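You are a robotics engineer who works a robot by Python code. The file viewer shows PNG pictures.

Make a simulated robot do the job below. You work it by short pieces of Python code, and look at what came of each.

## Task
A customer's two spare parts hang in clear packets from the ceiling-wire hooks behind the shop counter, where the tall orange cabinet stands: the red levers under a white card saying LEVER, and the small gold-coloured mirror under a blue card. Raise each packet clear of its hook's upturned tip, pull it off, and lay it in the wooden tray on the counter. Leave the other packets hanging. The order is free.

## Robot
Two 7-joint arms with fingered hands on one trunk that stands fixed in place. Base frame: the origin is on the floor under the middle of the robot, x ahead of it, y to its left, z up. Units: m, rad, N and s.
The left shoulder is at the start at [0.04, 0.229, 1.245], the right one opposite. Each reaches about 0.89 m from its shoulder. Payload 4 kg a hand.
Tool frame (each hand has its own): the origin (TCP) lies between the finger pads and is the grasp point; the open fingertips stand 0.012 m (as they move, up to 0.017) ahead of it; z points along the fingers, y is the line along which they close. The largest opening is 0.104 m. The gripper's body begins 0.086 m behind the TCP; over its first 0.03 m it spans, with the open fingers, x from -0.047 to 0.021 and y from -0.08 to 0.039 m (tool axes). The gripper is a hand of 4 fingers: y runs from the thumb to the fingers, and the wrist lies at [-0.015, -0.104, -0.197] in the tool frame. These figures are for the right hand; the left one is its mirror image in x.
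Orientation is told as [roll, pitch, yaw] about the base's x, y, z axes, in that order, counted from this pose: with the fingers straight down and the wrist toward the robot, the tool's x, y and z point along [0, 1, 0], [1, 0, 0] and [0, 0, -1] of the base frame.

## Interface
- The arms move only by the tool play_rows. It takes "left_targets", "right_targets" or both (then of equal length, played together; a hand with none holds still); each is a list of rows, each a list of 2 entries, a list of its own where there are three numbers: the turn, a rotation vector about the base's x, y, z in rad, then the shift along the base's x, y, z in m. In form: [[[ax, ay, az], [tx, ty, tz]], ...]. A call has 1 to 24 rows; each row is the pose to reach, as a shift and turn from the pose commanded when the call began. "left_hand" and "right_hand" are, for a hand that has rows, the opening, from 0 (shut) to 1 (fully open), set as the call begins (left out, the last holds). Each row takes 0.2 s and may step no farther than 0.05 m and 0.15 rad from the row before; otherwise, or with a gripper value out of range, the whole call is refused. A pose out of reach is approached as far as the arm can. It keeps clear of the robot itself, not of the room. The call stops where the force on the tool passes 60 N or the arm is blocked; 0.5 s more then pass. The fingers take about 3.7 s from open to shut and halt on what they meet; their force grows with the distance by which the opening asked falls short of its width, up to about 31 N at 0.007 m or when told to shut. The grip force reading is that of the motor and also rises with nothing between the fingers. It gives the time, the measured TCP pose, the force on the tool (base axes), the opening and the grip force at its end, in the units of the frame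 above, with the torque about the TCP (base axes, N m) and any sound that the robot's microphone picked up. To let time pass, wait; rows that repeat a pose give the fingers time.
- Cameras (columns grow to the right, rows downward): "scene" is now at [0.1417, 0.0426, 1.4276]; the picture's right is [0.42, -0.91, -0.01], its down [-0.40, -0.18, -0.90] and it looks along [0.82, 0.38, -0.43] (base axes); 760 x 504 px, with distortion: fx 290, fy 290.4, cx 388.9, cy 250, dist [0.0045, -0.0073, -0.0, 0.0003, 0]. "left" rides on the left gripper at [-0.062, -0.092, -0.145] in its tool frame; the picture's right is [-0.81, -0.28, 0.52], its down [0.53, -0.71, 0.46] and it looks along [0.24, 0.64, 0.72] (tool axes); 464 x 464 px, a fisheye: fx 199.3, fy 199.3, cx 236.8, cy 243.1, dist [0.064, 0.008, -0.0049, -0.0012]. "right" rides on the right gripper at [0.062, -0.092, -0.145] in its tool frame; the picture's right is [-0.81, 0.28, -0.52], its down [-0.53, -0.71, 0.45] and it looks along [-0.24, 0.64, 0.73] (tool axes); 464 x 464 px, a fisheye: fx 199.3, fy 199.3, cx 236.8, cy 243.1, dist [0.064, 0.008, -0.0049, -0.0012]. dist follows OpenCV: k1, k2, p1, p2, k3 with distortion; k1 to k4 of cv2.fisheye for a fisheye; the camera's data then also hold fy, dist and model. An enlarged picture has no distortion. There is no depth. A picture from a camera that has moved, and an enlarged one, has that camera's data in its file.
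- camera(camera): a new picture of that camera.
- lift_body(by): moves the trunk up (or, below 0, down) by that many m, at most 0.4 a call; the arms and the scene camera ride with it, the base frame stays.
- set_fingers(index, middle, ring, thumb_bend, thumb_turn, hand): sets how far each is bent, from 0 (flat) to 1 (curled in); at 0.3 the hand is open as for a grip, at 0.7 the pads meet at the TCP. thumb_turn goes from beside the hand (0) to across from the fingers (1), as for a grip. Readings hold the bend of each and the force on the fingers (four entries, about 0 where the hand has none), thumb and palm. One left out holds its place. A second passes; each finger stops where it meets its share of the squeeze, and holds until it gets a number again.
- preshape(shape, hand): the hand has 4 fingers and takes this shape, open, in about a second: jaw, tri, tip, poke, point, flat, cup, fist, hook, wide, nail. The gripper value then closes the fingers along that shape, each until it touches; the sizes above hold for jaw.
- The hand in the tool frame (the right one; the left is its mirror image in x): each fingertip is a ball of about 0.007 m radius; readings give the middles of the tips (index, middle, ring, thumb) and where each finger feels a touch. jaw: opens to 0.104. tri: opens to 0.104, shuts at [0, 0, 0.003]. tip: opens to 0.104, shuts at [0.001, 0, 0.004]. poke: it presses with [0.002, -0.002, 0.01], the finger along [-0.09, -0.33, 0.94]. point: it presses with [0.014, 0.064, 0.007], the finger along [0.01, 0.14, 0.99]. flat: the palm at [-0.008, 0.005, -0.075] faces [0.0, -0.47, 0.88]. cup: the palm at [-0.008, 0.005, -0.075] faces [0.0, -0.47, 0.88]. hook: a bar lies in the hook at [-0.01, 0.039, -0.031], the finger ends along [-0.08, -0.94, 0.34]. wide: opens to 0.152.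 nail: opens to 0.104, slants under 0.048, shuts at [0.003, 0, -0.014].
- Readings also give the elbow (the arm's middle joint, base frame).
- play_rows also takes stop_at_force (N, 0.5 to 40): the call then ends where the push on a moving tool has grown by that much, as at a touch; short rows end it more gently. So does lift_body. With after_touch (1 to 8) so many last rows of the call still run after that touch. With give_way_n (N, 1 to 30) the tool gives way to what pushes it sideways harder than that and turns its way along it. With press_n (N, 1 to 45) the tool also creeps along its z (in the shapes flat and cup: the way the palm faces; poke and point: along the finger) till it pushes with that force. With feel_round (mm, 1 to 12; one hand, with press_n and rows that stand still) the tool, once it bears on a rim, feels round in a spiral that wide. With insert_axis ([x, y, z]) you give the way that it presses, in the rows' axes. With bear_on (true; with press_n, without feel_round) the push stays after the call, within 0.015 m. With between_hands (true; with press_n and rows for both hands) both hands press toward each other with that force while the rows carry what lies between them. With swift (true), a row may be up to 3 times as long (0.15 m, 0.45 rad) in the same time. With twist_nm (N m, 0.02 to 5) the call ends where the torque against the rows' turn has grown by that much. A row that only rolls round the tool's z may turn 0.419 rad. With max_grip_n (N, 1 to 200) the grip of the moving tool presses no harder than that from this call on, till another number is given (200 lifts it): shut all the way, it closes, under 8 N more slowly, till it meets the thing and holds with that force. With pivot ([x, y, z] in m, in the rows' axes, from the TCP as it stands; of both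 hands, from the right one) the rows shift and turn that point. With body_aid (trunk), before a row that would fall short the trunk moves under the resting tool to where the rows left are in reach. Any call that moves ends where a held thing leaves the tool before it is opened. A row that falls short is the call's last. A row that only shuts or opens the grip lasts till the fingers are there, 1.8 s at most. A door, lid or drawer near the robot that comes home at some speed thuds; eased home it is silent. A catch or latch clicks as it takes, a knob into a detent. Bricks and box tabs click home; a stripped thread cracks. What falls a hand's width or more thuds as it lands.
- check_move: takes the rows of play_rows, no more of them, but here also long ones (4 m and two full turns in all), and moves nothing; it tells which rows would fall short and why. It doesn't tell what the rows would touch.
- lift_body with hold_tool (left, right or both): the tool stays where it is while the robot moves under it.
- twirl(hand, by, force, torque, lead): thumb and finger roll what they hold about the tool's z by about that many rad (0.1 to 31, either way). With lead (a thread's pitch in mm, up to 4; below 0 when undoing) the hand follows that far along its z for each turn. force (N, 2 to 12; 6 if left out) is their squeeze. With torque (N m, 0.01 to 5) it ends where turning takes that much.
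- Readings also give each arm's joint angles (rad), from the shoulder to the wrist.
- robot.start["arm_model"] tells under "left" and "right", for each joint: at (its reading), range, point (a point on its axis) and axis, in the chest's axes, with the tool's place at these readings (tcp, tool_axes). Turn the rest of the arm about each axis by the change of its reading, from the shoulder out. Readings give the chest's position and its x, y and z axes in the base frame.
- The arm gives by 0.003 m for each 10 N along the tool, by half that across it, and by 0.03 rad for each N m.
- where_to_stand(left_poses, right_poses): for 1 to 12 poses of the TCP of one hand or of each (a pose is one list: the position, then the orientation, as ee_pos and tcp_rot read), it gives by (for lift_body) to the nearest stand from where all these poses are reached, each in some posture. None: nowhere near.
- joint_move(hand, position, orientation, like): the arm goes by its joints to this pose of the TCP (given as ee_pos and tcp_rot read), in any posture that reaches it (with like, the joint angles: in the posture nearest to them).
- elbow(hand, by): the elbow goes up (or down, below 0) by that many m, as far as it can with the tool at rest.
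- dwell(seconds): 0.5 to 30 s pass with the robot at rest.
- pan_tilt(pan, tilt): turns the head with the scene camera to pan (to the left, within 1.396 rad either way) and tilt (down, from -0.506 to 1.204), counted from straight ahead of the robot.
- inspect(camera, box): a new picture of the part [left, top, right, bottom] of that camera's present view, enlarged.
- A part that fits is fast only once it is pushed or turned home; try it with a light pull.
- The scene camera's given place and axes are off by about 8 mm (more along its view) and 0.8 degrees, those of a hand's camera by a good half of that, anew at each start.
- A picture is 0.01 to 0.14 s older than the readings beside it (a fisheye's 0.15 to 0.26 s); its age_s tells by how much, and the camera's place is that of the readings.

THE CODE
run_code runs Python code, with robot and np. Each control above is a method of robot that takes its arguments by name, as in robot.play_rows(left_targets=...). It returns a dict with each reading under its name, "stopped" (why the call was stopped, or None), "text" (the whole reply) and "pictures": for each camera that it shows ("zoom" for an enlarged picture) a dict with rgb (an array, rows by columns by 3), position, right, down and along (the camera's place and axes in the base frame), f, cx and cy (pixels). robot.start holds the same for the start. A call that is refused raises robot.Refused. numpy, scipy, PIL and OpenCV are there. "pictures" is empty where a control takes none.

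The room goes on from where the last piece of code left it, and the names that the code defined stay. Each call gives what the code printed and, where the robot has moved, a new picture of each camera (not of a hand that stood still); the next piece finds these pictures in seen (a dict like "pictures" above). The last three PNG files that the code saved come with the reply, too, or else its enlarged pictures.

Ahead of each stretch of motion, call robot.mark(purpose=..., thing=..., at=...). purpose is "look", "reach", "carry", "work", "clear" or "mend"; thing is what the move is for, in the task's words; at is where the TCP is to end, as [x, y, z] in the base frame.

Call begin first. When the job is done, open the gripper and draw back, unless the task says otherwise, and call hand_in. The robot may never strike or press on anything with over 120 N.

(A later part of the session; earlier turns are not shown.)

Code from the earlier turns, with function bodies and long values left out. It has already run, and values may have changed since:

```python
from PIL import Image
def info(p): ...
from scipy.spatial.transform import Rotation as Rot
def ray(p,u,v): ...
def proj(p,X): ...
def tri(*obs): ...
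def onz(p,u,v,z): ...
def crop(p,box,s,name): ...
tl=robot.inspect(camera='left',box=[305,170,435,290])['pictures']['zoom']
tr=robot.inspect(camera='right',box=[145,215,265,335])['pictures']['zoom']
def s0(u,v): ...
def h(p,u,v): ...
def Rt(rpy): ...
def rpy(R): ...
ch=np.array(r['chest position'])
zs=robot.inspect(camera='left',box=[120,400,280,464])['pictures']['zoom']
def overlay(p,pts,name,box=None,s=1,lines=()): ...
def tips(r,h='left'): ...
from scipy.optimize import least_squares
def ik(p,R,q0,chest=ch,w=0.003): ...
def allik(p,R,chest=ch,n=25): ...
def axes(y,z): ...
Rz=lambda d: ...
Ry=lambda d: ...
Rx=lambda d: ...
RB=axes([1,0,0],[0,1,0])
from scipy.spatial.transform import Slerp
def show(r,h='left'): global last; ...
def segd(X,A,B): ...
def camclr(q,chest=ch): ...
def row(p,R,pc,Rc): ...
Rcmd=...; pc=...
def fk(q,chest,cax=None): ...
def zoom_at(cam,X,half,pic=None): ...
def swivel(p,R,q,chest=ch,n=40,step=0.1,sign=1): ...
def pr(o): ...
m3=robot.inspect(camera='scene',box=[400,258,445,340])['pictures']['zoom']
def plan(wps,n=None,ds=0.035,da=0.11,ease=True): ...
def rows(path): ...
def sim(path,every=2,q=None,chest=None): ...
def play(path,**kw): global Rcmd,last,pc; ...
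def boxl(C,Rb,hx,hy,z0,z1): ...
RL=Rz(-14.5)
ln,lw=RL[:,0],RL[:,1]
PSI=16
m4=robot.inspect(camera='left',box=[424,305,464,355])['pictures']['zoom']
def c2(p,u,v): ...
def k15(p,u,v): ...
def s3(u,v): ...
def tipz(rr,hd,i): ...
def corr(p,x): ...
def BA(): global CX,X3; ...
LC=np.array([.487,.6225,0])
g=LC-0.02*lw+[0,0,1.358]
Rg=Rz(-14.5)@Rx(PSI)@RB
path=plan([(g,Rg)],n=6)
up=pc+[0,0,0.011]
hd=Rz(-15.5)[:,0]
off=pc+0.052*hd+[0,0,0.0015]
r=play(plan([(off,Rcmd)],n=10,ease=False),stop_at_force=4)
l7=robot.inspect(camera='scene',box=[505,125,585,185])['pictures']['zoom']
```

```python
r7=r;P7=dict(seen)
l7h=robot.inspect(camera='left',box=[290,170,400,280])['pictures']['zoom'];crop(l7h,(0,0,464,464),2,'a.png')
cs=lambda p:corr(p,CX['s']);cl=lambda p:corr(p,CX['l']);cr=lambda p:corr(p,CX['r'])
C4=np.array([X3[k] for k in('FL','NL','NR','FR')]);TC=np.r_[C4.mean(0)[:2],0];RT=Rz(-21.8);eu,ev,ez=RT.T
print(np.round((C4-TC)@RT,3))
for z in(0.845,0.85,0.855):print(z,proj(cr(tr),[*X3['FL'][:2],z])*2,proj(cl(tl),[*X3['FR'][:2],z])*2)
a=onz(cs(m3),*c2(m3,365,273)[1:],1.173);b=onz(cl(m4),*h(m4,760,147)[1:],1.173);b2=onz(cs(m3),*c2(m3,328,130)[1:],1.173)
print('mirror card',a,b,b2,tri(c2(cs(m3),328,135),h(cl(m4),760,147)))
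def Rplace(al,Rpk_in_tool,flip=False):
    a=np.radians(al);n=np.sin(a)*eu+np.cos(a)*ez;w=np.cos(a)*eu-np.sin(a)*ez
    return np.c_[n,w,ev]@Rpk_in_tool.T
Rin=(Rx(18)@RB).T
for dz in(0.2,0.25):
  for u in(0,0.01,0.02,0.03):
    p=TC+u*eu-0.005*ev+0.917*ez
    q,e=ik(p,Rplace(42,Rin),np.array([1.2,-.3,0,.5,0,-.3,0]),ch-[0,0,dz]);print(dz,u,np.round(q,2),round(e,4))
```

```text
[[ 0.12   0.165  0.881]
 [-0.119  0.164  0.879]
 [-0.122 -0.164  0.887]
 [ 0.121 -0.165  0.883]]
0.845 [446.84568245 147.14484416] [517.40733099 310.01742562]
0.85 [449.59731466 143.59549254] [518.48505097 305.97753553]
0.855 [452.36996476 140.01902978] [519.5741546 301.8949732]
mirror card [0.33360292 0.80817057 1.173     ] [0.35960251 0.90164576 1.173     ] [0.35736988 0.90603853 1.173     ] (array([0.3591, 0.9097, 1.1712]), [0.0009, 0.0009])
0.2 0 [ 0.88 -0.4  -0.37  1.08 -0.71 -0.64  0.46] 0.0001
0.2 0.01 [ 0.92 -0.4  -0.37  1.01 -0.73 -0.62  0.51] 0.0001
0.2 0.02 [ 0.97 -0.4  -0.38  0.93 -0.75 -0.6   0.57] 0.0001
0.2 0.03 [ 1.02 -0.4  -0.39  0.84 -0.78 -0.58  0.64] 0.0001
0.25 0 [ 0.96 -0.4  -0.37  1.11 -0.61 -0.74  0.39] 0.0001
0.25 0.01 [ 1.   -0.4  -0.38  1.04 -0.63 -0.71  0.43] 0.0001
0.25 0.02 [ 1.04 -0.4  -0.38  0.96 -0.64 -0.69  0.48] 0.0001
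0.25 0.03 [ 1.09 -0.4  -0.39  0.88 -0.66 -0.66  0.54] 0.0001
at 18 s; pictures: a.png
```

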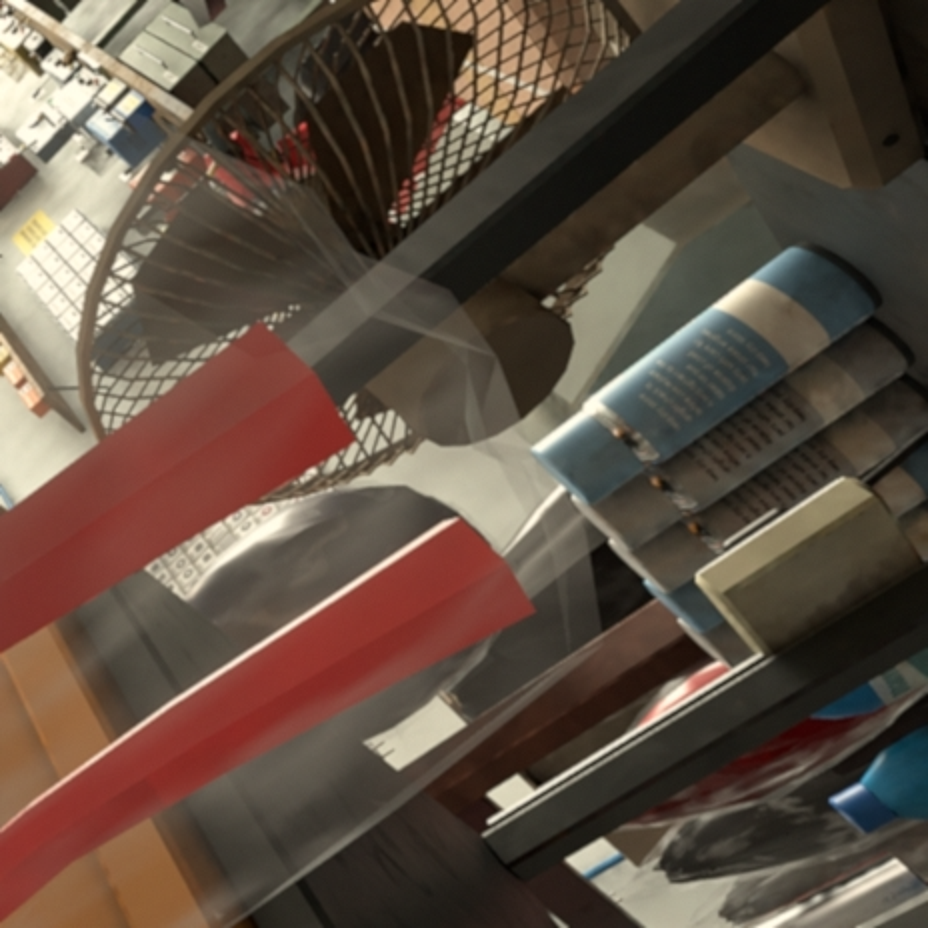

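```python
def fitpk(obs_,model,rr,x0):
    Rm=Rt(rr['left_tcp_rot']);pm=np.array(rr['left_ee_pos'])
    def f(x):
        Rp=Rot.from_rotvec(x[3:]).as_matrix()@x0[1];res=[x[:3]/.02,x[3:]/.2]
        for k,o in obs_:
            X=pm+Rm@(x0[0]+x[:3]+Rp@model[k]);O,d=ray(*o);v=X-O;res.append(np.cross(d,v/np.linalg.norm(v))/.003)
        return np.concatenate(res)
    s=least_squares(f,np.zeros(6));print(np.round(s.x,4),np.round(np.abs(s.fun[6:]).max(),2))
    return x0[0]+s.x[:3],Rot.from_rotvec(s.x[3:]).as_matrix()@x0[1]
LO=LC+[0,0,1.358];LM={k:RL.T@(X3[k]-LO) for k in X3 if k[:2]=='L '}
tin,Rin=fitpk([('L cnt',(cs(l7),626,165)),('L cnb',(cs(l7),603,340)),('L cft',(cs(l7),373,216)),('L nb',h(cl(l7h),308,380)),('L fb',h(cl(l7h),495,565)),('L loop',(cs(l7),537,64))],LM,r7,(Rg.T@(LO-g),Rg.T@RL))
print(Rin.T@tin,Rin)
DZ=0.22
Rp1=Rplace(42,Rin)
hov=TC+0.025*eu-0.008*ev+(0.917+0.055+DZ)*ez
sl=Slerp([0,1],Rot.from_matrix([Rcmd,Rp1]))
path=plan([(np.array([0.66,0.47,1.335]),sl(.2).as_matrix()),(np.array([0.78,0.2,1.26]),sl(.62).as_matrix()),(hov,Rp1)],n=24)
q=sim(path,3)
print(robot.check_move(left_targets=rows(path))['text'])
print(max(np.linalg.norm(path[i+1][0]-path[i][0]) for i in range(23)))
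for u in (0.03,0.04,0.05,0.06):
    print(u,robot.check_move(left_targets=rows(path[2::3]+[(TC+u*eu-0.008*ev+(0.917+DZ)*ez,Rp1)]))['text'].split('\n')[:-1])
```

```text
[ 0.0009 -0.0076 -0.005  -0.0152 -0.0184  0.0051] 0.41
[-0.00780282  0.0148189  -0.00029636] [[-0.00498628 -0.29331621  0.95600248]
 [ 0.99987162  0.01309586  0.00923311]
 [-0.01522789  0.95592578  0.29321325]]
2 [0.587 0.547 1.358] [ 0.79  0.56  0.1   1.97 -0.19 -1.17 -1.27] el [0.28 0.41 1.06] wr [0.43 0.39 1.34] 0.076 0.0
5 [0.653 0.48  1.338] [ 0.9   0.37 -0.    1.84 -0.3  -1.19 -1.15] el [0.33 0.35 1.06] wr [0.48 0.33 1.34] 0.076 0.0
8 [0.712 0.387 1.311] [ 0.98  0.16 -0.05  1.7  -0.37 -1.19 -0.96] el [0.35 0.28 1.07] wr [0.53 0.27 1.34] 0.078 0.0
11 [0.763 0.273 1.279] [ 1.02 -0.06 -0.06  1.55 -0.43 -1.13 -0.73] el [0.36 0.21 1.09] wr [0.56 0.19 1.33] 0.085 0.0
14 [0.786 0.156 1.249] [ 1.02 -0.24 -0.06  1.43 -0.47 -1.04 -0.5 ] el [0.36 0.14 1.09] wr [0.58 0.11 1.31] 0.091 0.0
17 [0.798 0.045 1.225] [ 1.01 -0.4  -0.06  1.29 -0.54 -0.91 -0.27] el [0.34 0.09 1.1 ] wr [0.58 0.03 1.29] 0.094 0.0
20 [ 0.803 -0.05   1.205] [ 1.05 -0.4  -0.22  1.11 -0.55 -0.81  0.12] el [0.34 0.09 1.11] wr [ 0.59 -0.03  1.27] 0.094 0.0
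23 [ 0.805 -0.119  1.192] [ 1.12 -0.4  -0.39  0.92 -0.57 -0.73  0.47] el [0.35 0.08 1.13] wr [ 0.59 -0.08  1.25] 0.094 0.0
every row is in reach
left fingertips at the last pose, as now bent (base frame): [[0.82, -0.13, 1.203], [0.823, -0.114, 1.207], [0.822, -0.098, 1.213], [0.791, -0.113, 1.172]]
0.043292269075274475
0.03 ['every row is in reach']
0.04 ['every row is in reach']
0.05 ['every row is in reach']
0.06 ['left hand would fall short: row 9 (row 9: joint 2 at its end (1 is at the shoulder); short by 0.009 m and 0.0 rad; no clear posture reaches the last pose from here; with body_aid the robot looks for a place from which the rows are in reach)']
at 18 s; pictures: scene
```

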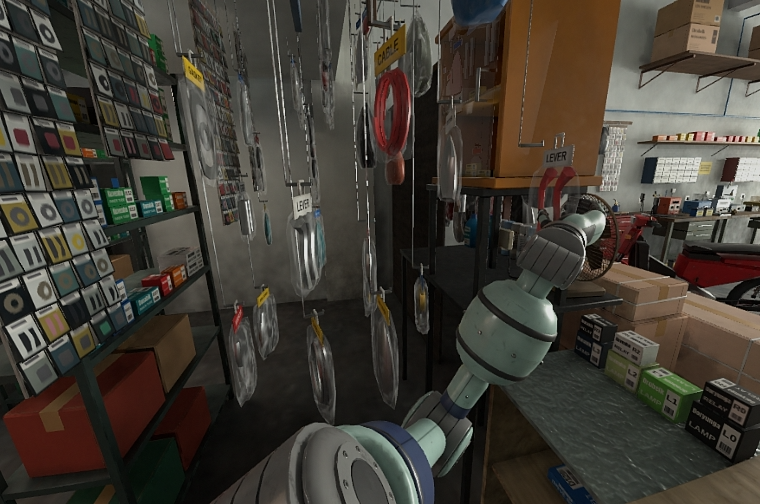

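```python
DZ=0.21
hov=TC+0.038*eu-0.010*ev+(0.917+0.055+DZ)*ez
path=plan([(np.array([0.66,0.47,1.335]),sl(.2).as_matrix()),(np.array([0.785,0.2,1.255]),sl(.62).as_matrix()),(hov,Rp1)],n=24)
print(robot.check_move(left_targets=rows(path))['text'])
robot.mark(purpose="carry",thing="the packet of red levers to the wooden tray",at=(hov-DZ*ez).tolist())
robot.pan_tilt(pan=-0.1,tilt=0.5)
r=play(path);print(r['stopped'],r['left_ee_pos'],r['left_finger forces'],r['left_elbow'],r['chest position'])
if not r['stopped']:
    r=robot.lift_body(by=-DZ);pc=pc-DZ*ez;show(r)
```

```text
every row is in reach
left fingertips at the last pose, as now bent (base frame): [[0.831, -0.137, 1.193], [0.834, -0.12, 1.197], [0.833, -0.105, 1.203], [0.803, -0.12, 1.162]]
None [0.8151, -0.1269, 1.1823] [7.7, 4.6, 3.5, 0.0, 17.1, 0.0] [0.3712, 0.1408, 1.1998] [0.0169, 0.0013, 1.245]
stopped: None
time 28.8
left_ee_pos [0.8147, -0.1272, 0.9707]
left_tcp_rot [0.286, -0.823, -0.368]
left_contact_force [0.4, 0.2, -1.9]
left_torque [-0.02, 0.01, 0.02]
left_opening 0.0286
left_gripper_force 18.4
left_shape jaw
left_bend [0.61, 0.6, 0.61, 0.56, 1.0]
left_finger forces [8.0, 5.1, 3.4, 0.0, 17.7, 0.0]
left_fingertips [[-0.0066, 0.0191, 0.0037], [0.0103, 0.02, 0.0039], [0.028, 0.02, 0.0001], [0.0001, -0.0264, 0.0031]]
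left_touch [[-0.0057, 0.0153, 0.0042], [0.0109, 0.0149, 0.0038], [0.0285, 0.0146, 0.0003], [-0.0003, -0.0212, 0.0031]]
left_joint angles [1.408, -0.182, -1.182, 0.791, -0.145, -0.796, 1.063]
left_elbow [0.3702, 0.1389, 0.9922]
trunk travel left (down, up) [-0.24, 0.267]
chest position [0.0136, -0.0007, 1.0345]
head pan, tilt [-0.099, 0.499]
at 29 s; pictures: scene, right, left
```

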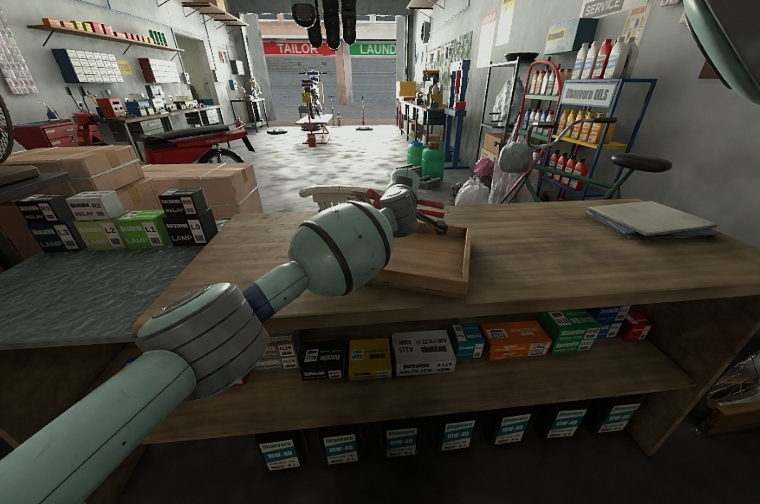

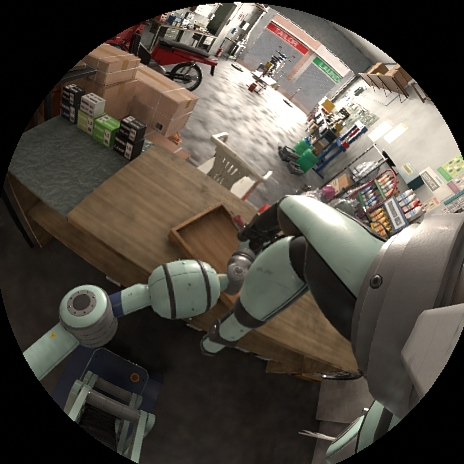

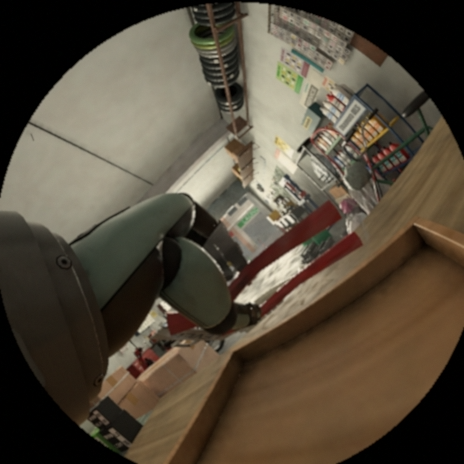

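```python
P8=dict(seen);r8=r
def pklines(rr,tin,Rin,hn,hw,l0,l1):
    Rm=Rt(rr['left_tcp_rot']);pm=np.array(rr['left_ee_pos'])
    return [tuple(pm+Rm@(tin+Rin@X) for X in ab) for ab in boxl(np.zeros(3),np.eye(3),hn,hw,l0,l1)]
TL=boxl(TC,RT,.12,.165,.848,.882)
PL=pklines(r,tin,Rin,.018,.058,-.108,.09)
t8a=robot.inspect(camera='left',box=[205,325,265,385])['pictures']['zoom']
t8b=robot.inspect(camera='left',box=[390,205,450,265])['pictures']['zoom']
t8s=robot.inspect(camera='scene',box=[340,160,500,310])['pictures']['zoom']
t8r=robot.inspect(camera='right',box=[160,195,260,295])['pictures']['zoom']
overlay(cl(t8a),[],'a.png',None,1.5,TL);overlay(cl(t8b),[],'b.png',None,1.5,TL)
im=Image.new('RGB',(1392,696));im.paste(Image.open('a.png'),(0,0));im.paste(Image.open('b.png'),(696,0));im.save('a.png')
overlay(cs(t8s),[],'b.png',None,1.5,TL+PL);overlay(cr(t8r),[],'c.png',None,2,TL+PL)
V=np.array([(a-TC)@RT for a,b in PL]);print(np.round(V[:8],3))
```

```text
[[ 0.098 -0.12   0.93 ]
 [ 0.012 -0.12   1.007]
 [-0.012 -0.12   0.981]
 [ 0.074 -0.12   0.903]
 [ 0.098  0.078  0.929]
 [ 0.012  0.078  1.007]
 [-0.012  0.078  0.98 ]
 [ 0.074  0.078  0.903]]
at 29 s; pictures: a.png, b.png, c.png
```

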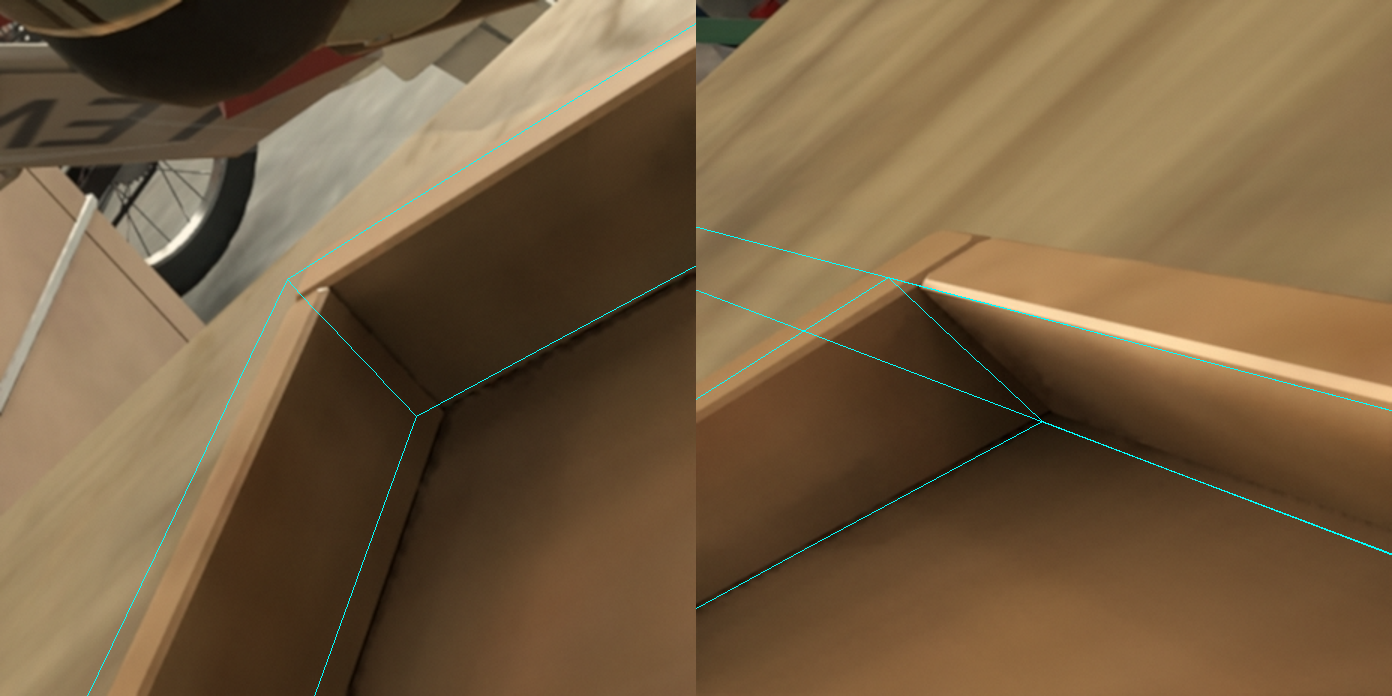

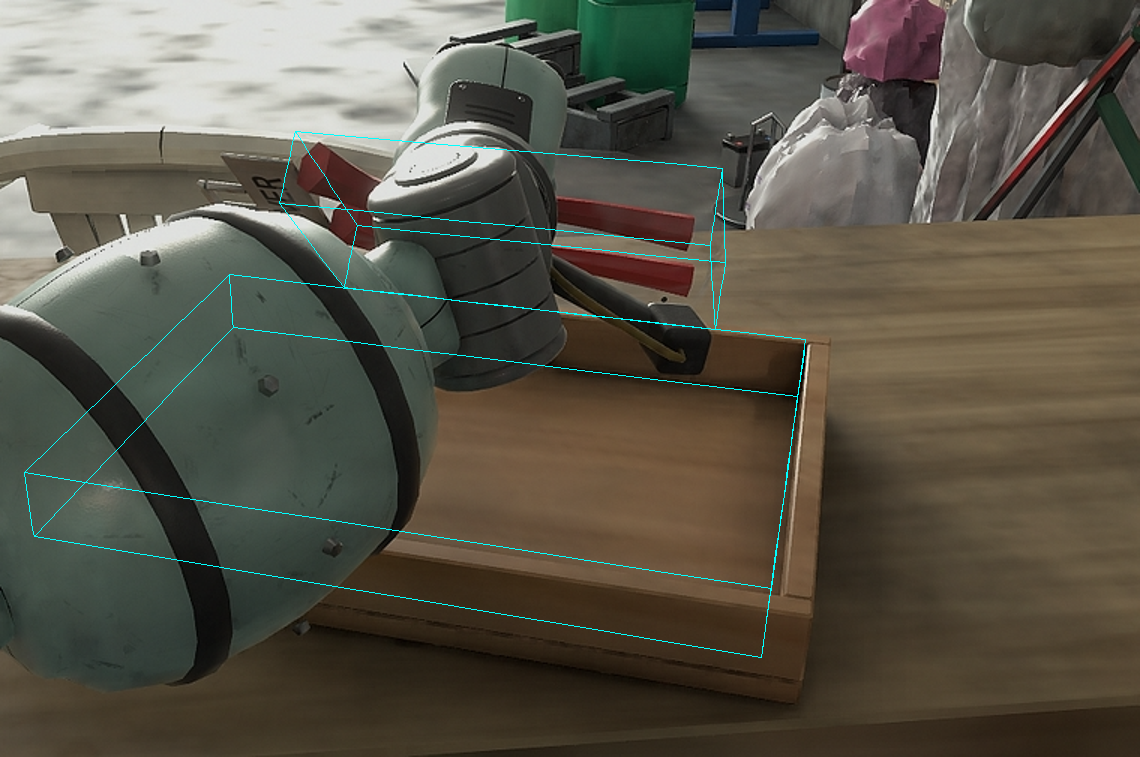

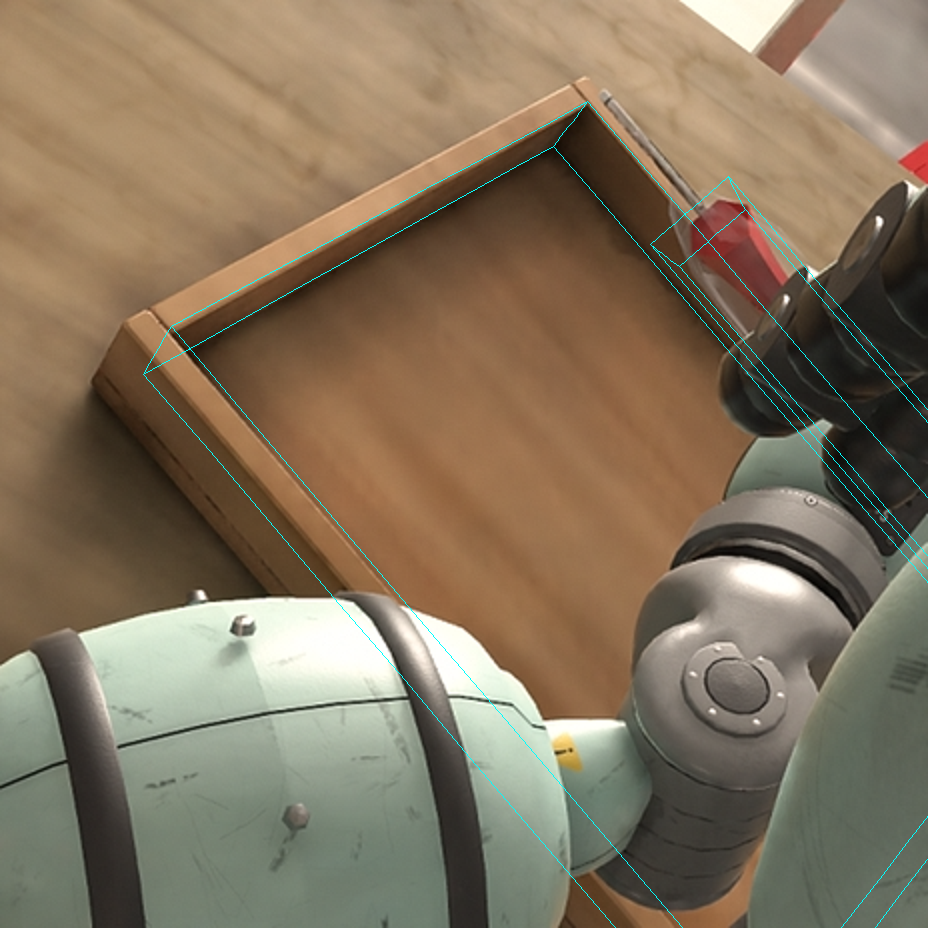

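```python
Rp2=Rplace(40,Rin)
def lowest(R,tin,Rin,hn,hw,l0,l1): return min((R@(tin+Rin@np.array([a*hn,b*hw,l])))[2] for a in(-1,1) for b in(-1,1) for l in(l0,l1))
zt=0.848-lowest(Rp2,tin,Rin,.018,.058,-.108,.09);print(zt)
pl=TC+0.046*eu-0.012*ev+zt*ez
path=plan([(pl+0.014*ez,Rp2)],n=4)
print(robot.check_move(left_targets=rows(path+[(pl-0.015*ez,Rp2)]))['text'])
robot.mark(purpose="carry",thing="the packet of red levers into the wooden tray",at=pl.tolist())
r=play(path);print(r['stopped'],r['left_ee_pos'],r['left_contact_force'])
r=play(plan([(pl-0.010*ez,Rp2)],n=8,ease=False),stop_at_force=2.5);show(r)
```

```text
0.9145731970750869
every row is in reach
left fingertips at the last pose, as now bent (base frame): [[0.836, -0.142, 0.91], [0.839, -0.126, 0.913], [0.838, -0.109, 0.919], [0.808, -0.125, 0.877]]
None [0.8206, -0.1326, 0.926] [0.6, 0.7, -1.2]
stopped: stopped in row 4 (left hand): the force on the tool changed by as much as was asked; the commanded pose now lies on the row's line, as far along as the tool got
time 31.2
left_ee_pos [0.8208, -0.1308, 0.9231]
left_tcp_rot [0.283, -0.858, -0.363]
left_contact_force [-0.6, 0.2, -1.4]
left_torque [-0.06, 0.02, 0.05]
left_opening 0.0286
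left_gripper_force 17.0
left_shape jaw
left_bend [0.61, 0.6, 0.6, 0.57, 1.0]
left_finger forces [8.9, 4.8, 2.6, 0.1, 17.3, 0.0]
left_fingertips [[-0.0059, 0.0202, 0.0046], [0.0096, 0.02, 0.003], [0.0273, 0.0198, 0.0001], [0.0001, -0.0264, 0.0031]]
left_touch [[-0.0059, 0.0149, 0.0033], [0.0113, 0.0154, 0.0039], [0.0271, 0.0146, -0.0005], [0.0007, -0.021, 0.0033]]
left_joint angles [1.422, -0.199, -1.443, 0.693, -0.178, -0.744, 1.368]
left_elbow [0.3694, 0.1306, 0.9916]
left joints allow a turn about the tool's z of [0.524, -0.175]
trunk travel left (down, up) [-0.239, 0.268]
chest position [0.0136, -0.0007, 1.034]
head pan, tilt [-0.099, 0.499]
stopped in row 4 (left hand) the force on the tool changed by as much as was asked; the commanded pose now lies on the row's line, as far along as the tool got
at 31 s; pictures: scene, left
```

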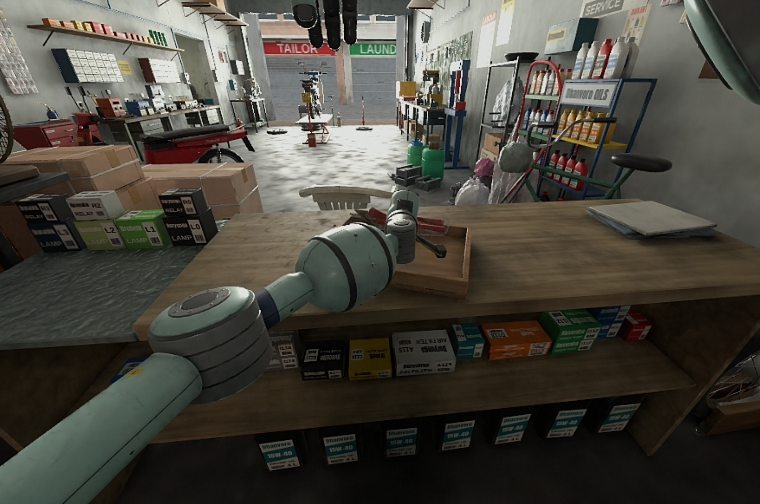

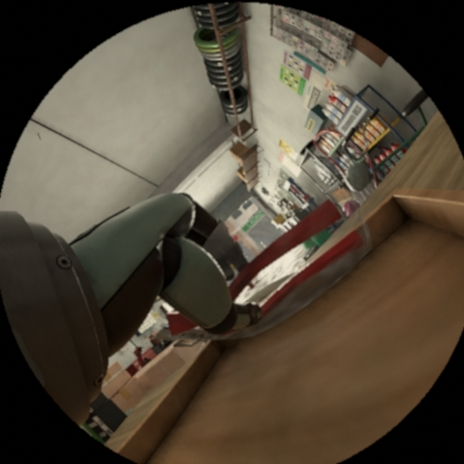

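```python
P9=dict(seen);r9=r
PL=pklines(r,tin,Rin,.018,.058,-.108,.09);print(np.round(np.array([(a-TC)@RT for a,b in PL])[:8],3))
t9=robot.inspect(camera='left',box=[170,170,410,410])['pictures']['zoom']
t9s=robot.inspect(camera='scene',box=[340,180,490,310])['pictures']['zoom']
t9r=robot.inspect(camera='right',box=[195,195,255,255])['pictures']['zoom']
overlay(cl(t9),[],'a.png',None,2,PL);overlay(cs(t9s),[],'b.png',None,1.5);overlay(cr(t9r),[],'c.png',None,2,PL)
```

```text
[[ 0.106 -0.121  0.884]
 [ 0.018 -0.121  0.959]
 [-0.005 -0.121  0.931]
 [ 0.083 -0.121  0.857]
 [ 0.106  0.077  0.884]
 [ 0.018  0.077  0.958]
 [-0.006  0.077  0.931]
 [ 0.083  0.077  0.856]]
at 31 s; pictures: a.png, b.png, c.png
```

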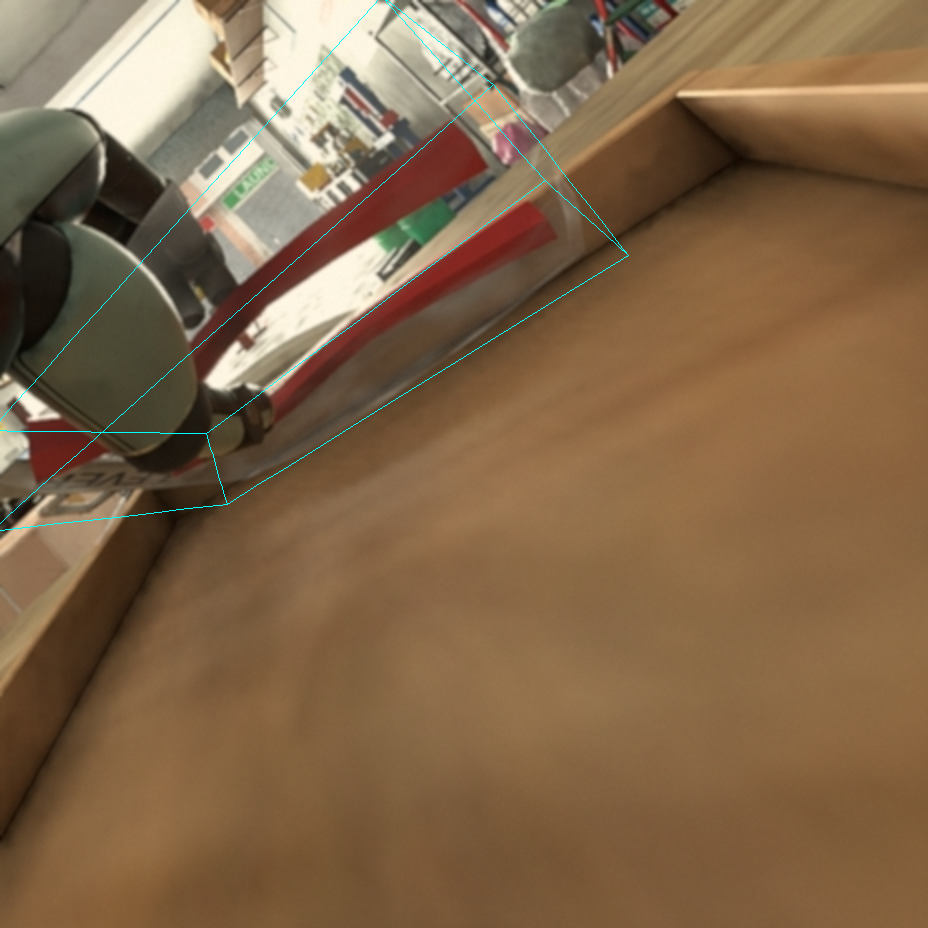

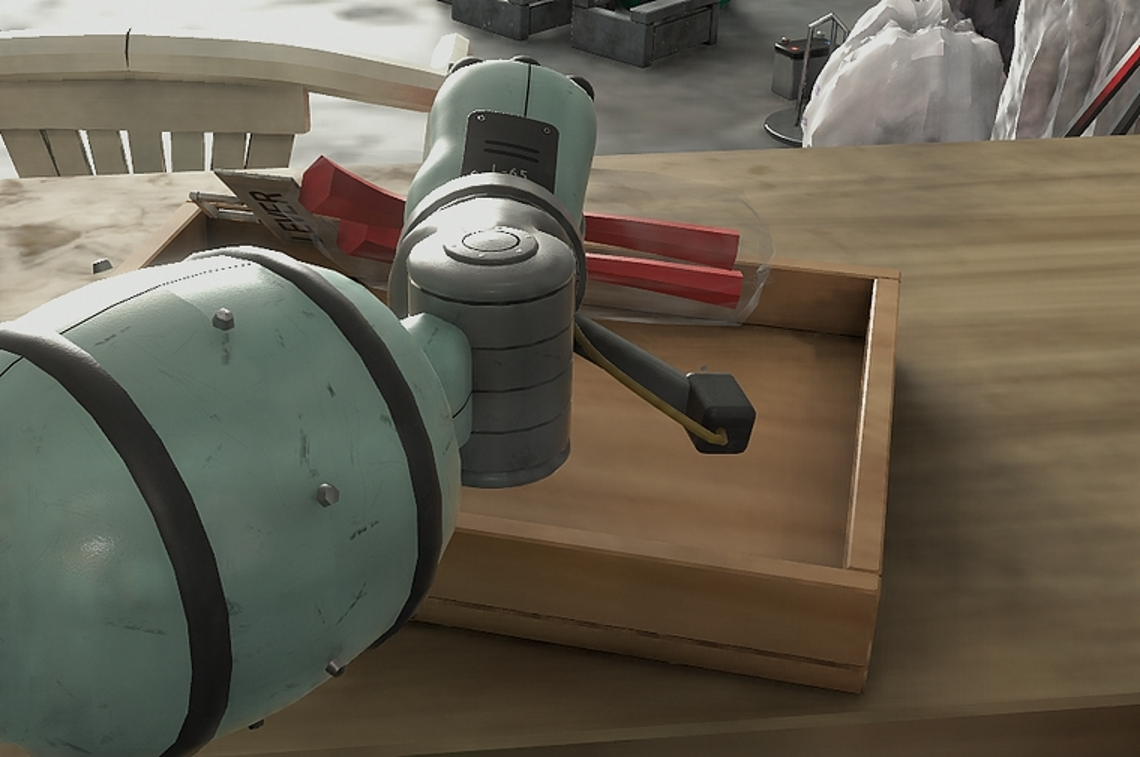

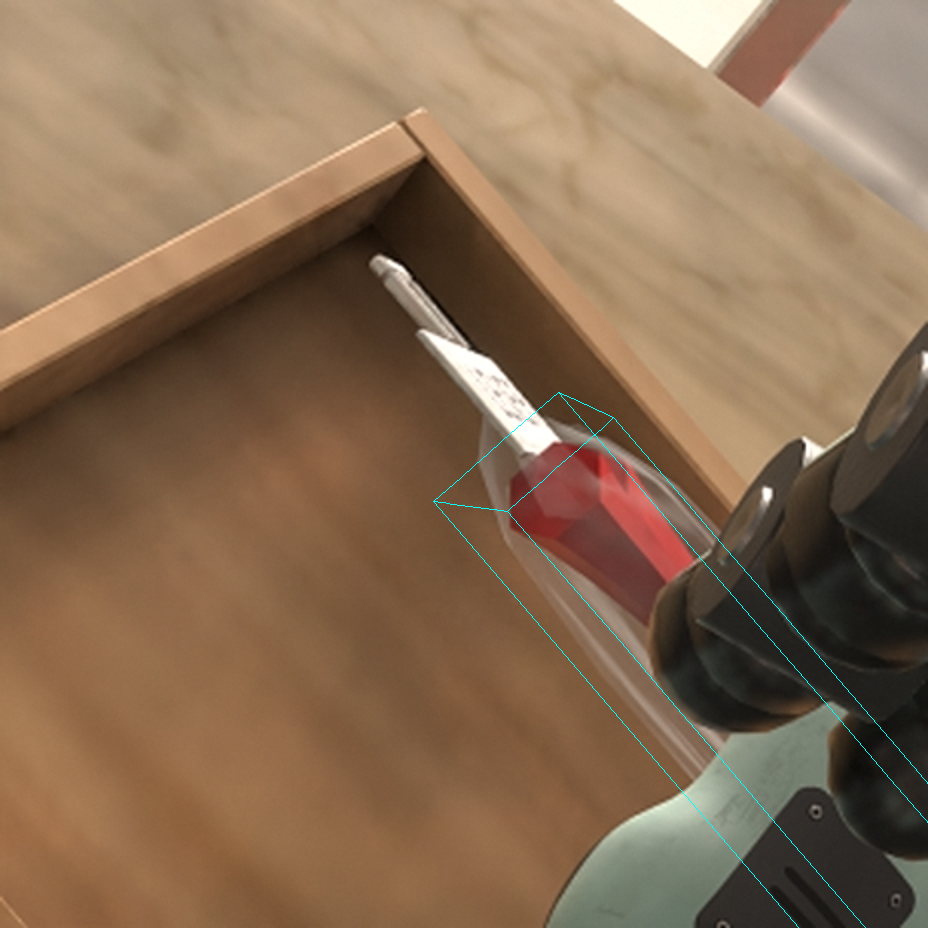

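```python
p=pc.copy();R=Rcmd.copy()
sm=lambda t:3*t*t-2*t**3
path=[]
for i in range(1,21):
    d=0.012*sm(np.clip((i-2)/9,0,1));b=0.068*sm(np.clip((i-9)/11,0,1))
    path.append((p-d*ez-b*eu,R))
robot.mark(purpose="clear",thing="the packet of red levers in the tray",at=path[-1][0].tolist())
r=play(path,left_hand=1.0);show(r)
t10=robot.inspect(camera='left',box=[170,170,440,440])['pictures']['zoom']
t10s=robot.inspect(camera='scene',box=[340,180,490,310])['pictures']['zoom']
t10r=robot.inspect(camera='right',box=[165,195,265,295])['pictures']['zoom']
overlay(cl(t10),[],'a.png',None,2,TL);overlay(cs(t10s),[],'b.png',None,1.5);overlay(cr(t10r),[],'c.png',None,2,TL)
```

```text
stopped: None
time 40.5
left_ee_pos [0.7573, -0.107, 0.9107]
left_tcp_rot [0.287, -0.859, -0.366]
left_contact_force [-0.4, -0.2, -0.3]
left_torque [-0.02, -0.01, -0.03]
left_opening 0.0965
left_gripper_force 0.2
left_shape jaw
left_bend [0.31, 0.3, 0.3, 0.34, 0.97]
left_finger forces [0.0, 0.1, 0.0, 0.0, 0.0, 0.0]
left_fingertips [[-0.006, 0.0596, 0.0021], [0.0117, 0.0584, 0.0049], [0.0274, 0.0604, -0.0005], [0.0004, -0.0592, 0.0018]]
left_joint angles [1.356, 0.031, -1.452, 1.211, -0.187, -1.026, 1.333]
left_elbow [0.3787, 0.2111, 0.965]
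left joints allow a turn about the tool's z of [1.047, -0.873]
trunk travel left (down, up) [-0.239, 0.268]
chest position [0.0136, -0.0007, 1.0341]
head pan, tilt [-0.099, 0.499]
at 41 s; pictures: scene, left, a.png, b.png, c.png
```

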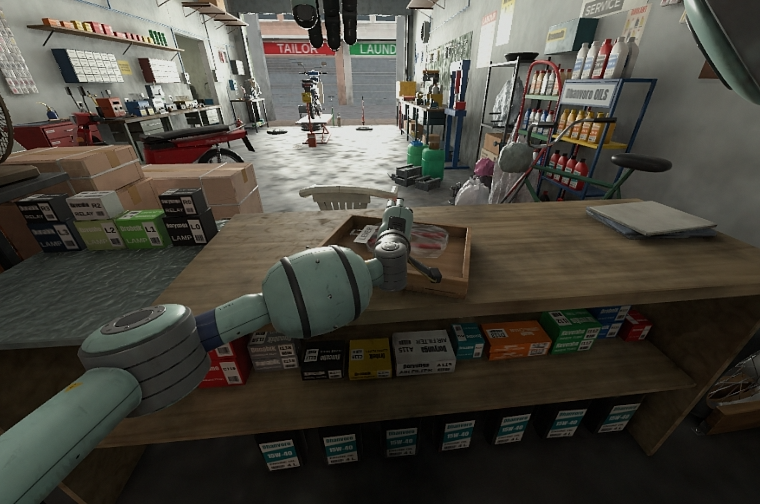

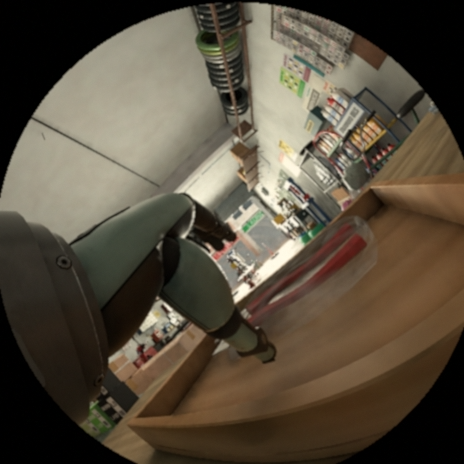

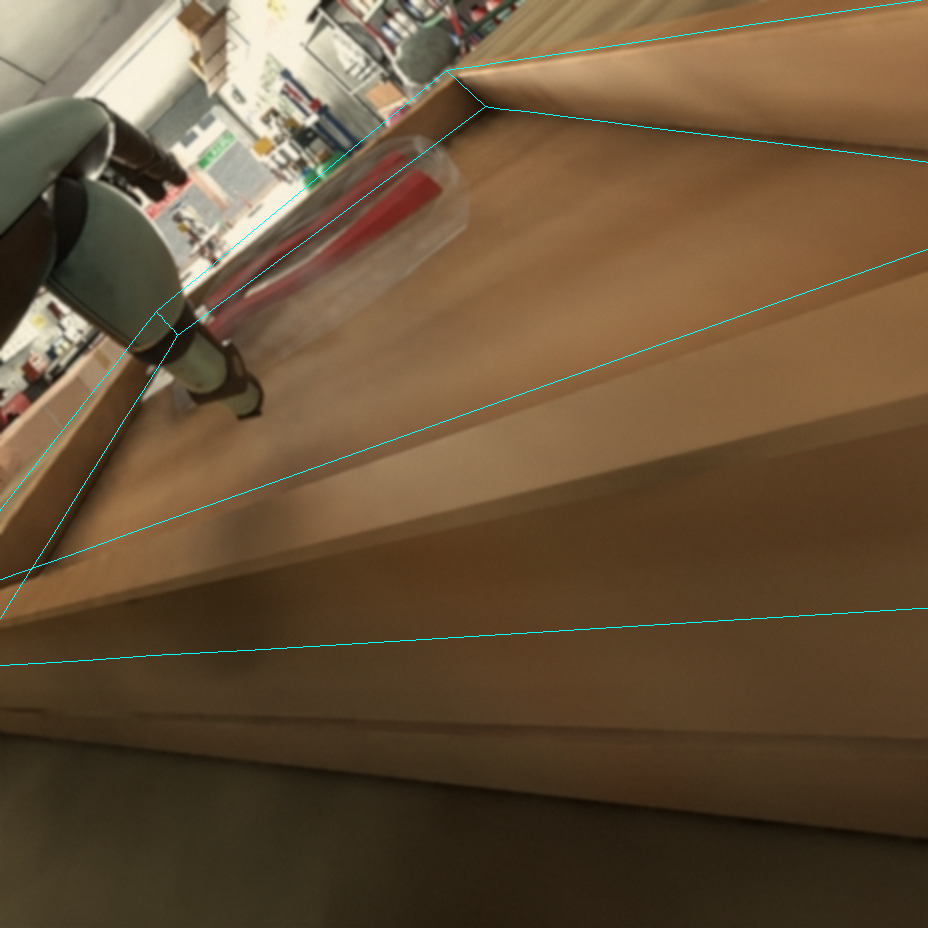

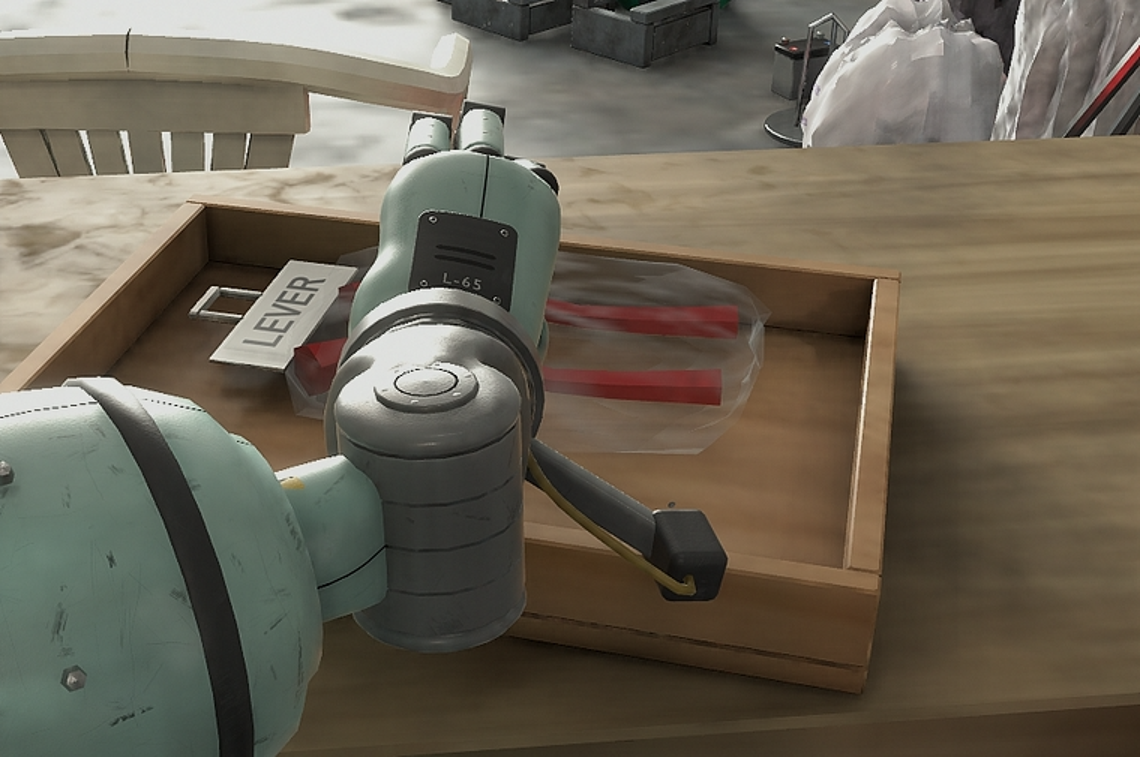

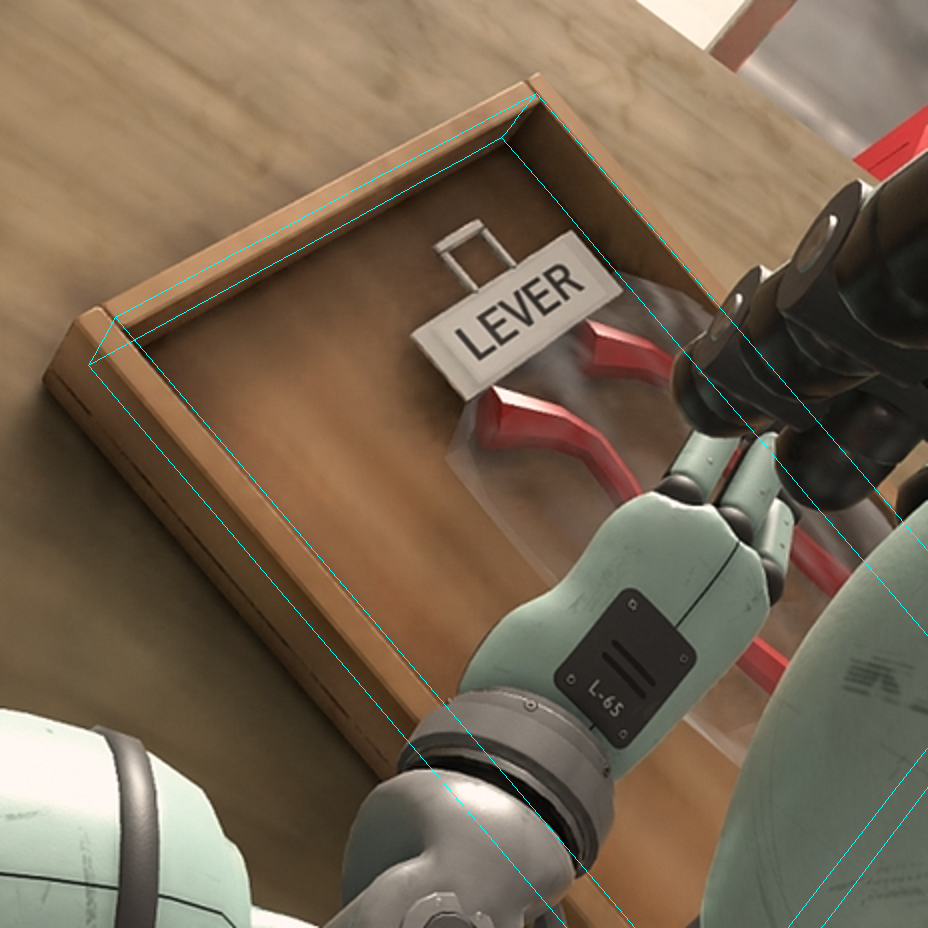

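```python
P10=dict(seen);r10=r
T=lambda X:np.round((np.array(X)-TC)@RT,3)
for n,a,b in (('card near top',(210,359),(412,335)),('card far top',(291,261),(572,231)),('card near bot',(284,368),(466,399)),('card far bot',(357,267),(622,289)),('bag corner',(296,414),(447,461))):
    X,e=tri(k15(cs(t10s),*a),h(cr(t10r),*b));print(n,T(X),e,T(onz(cr(t10r),*h(0,*b)[1:],.866)))
print('bag near edge',T(onz(cr(t10r),*h(0,530,560)[1:],.856)),T(onz(cs(t10s),*k15(0,620,452)[1:],.856)))
print('thumb',T(tips(r)[3]))
MC=np.array([.3465,.857,0]);RM=Rz(-14.5)
overlay(cs(m3),[],'a.png',(250,0,500,505),2,boxl(MC,RM,.018,.06,1.025,1.14)+boxl(MC,RM,.001,.05,1.137,1.173))
overlay(cl(zs),[],'b.png',(240,270,360,380),7,boxl(MC,RM,.018,.06,1.025,1.14)+boxl(MC,RM,.001,.05,1.137,1.173))
overlay(cl(m4),[],'c.png',(300,0,464,164),5,boxl(MC,RM,.018,.06,1.025,1.14)+boxl(MC,RM,.001,.05,1.137,1.173))
```

```text
card near top [-0.012  0.108  0.866] [0.0015, 0.0015] [-0.011  0.107  0.866]
card far top [0.095 0.109 0.866] [0.0018, 0.0018] [0.097 0.108 0.866]
card near bot [-0.012  0.074  0.866] [0.0008, 0.0008] [-0.011  0.074  0.866]
card far bot [0.094 0.075 0.868] [0.0014, 0.0014] [0.097 0.074 0.866]
bag corner [-0.033  0.061  0.858] [0.0017, 0.0017] [-0.038  0.058  0.866]
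bag near edge [-0.031  0.009  0.856] [-0.025 -0.076  0.856]
thumb [-0.061 -0.014  0.865]
at 41 s; pictures: a.png, b.png, c.png
```

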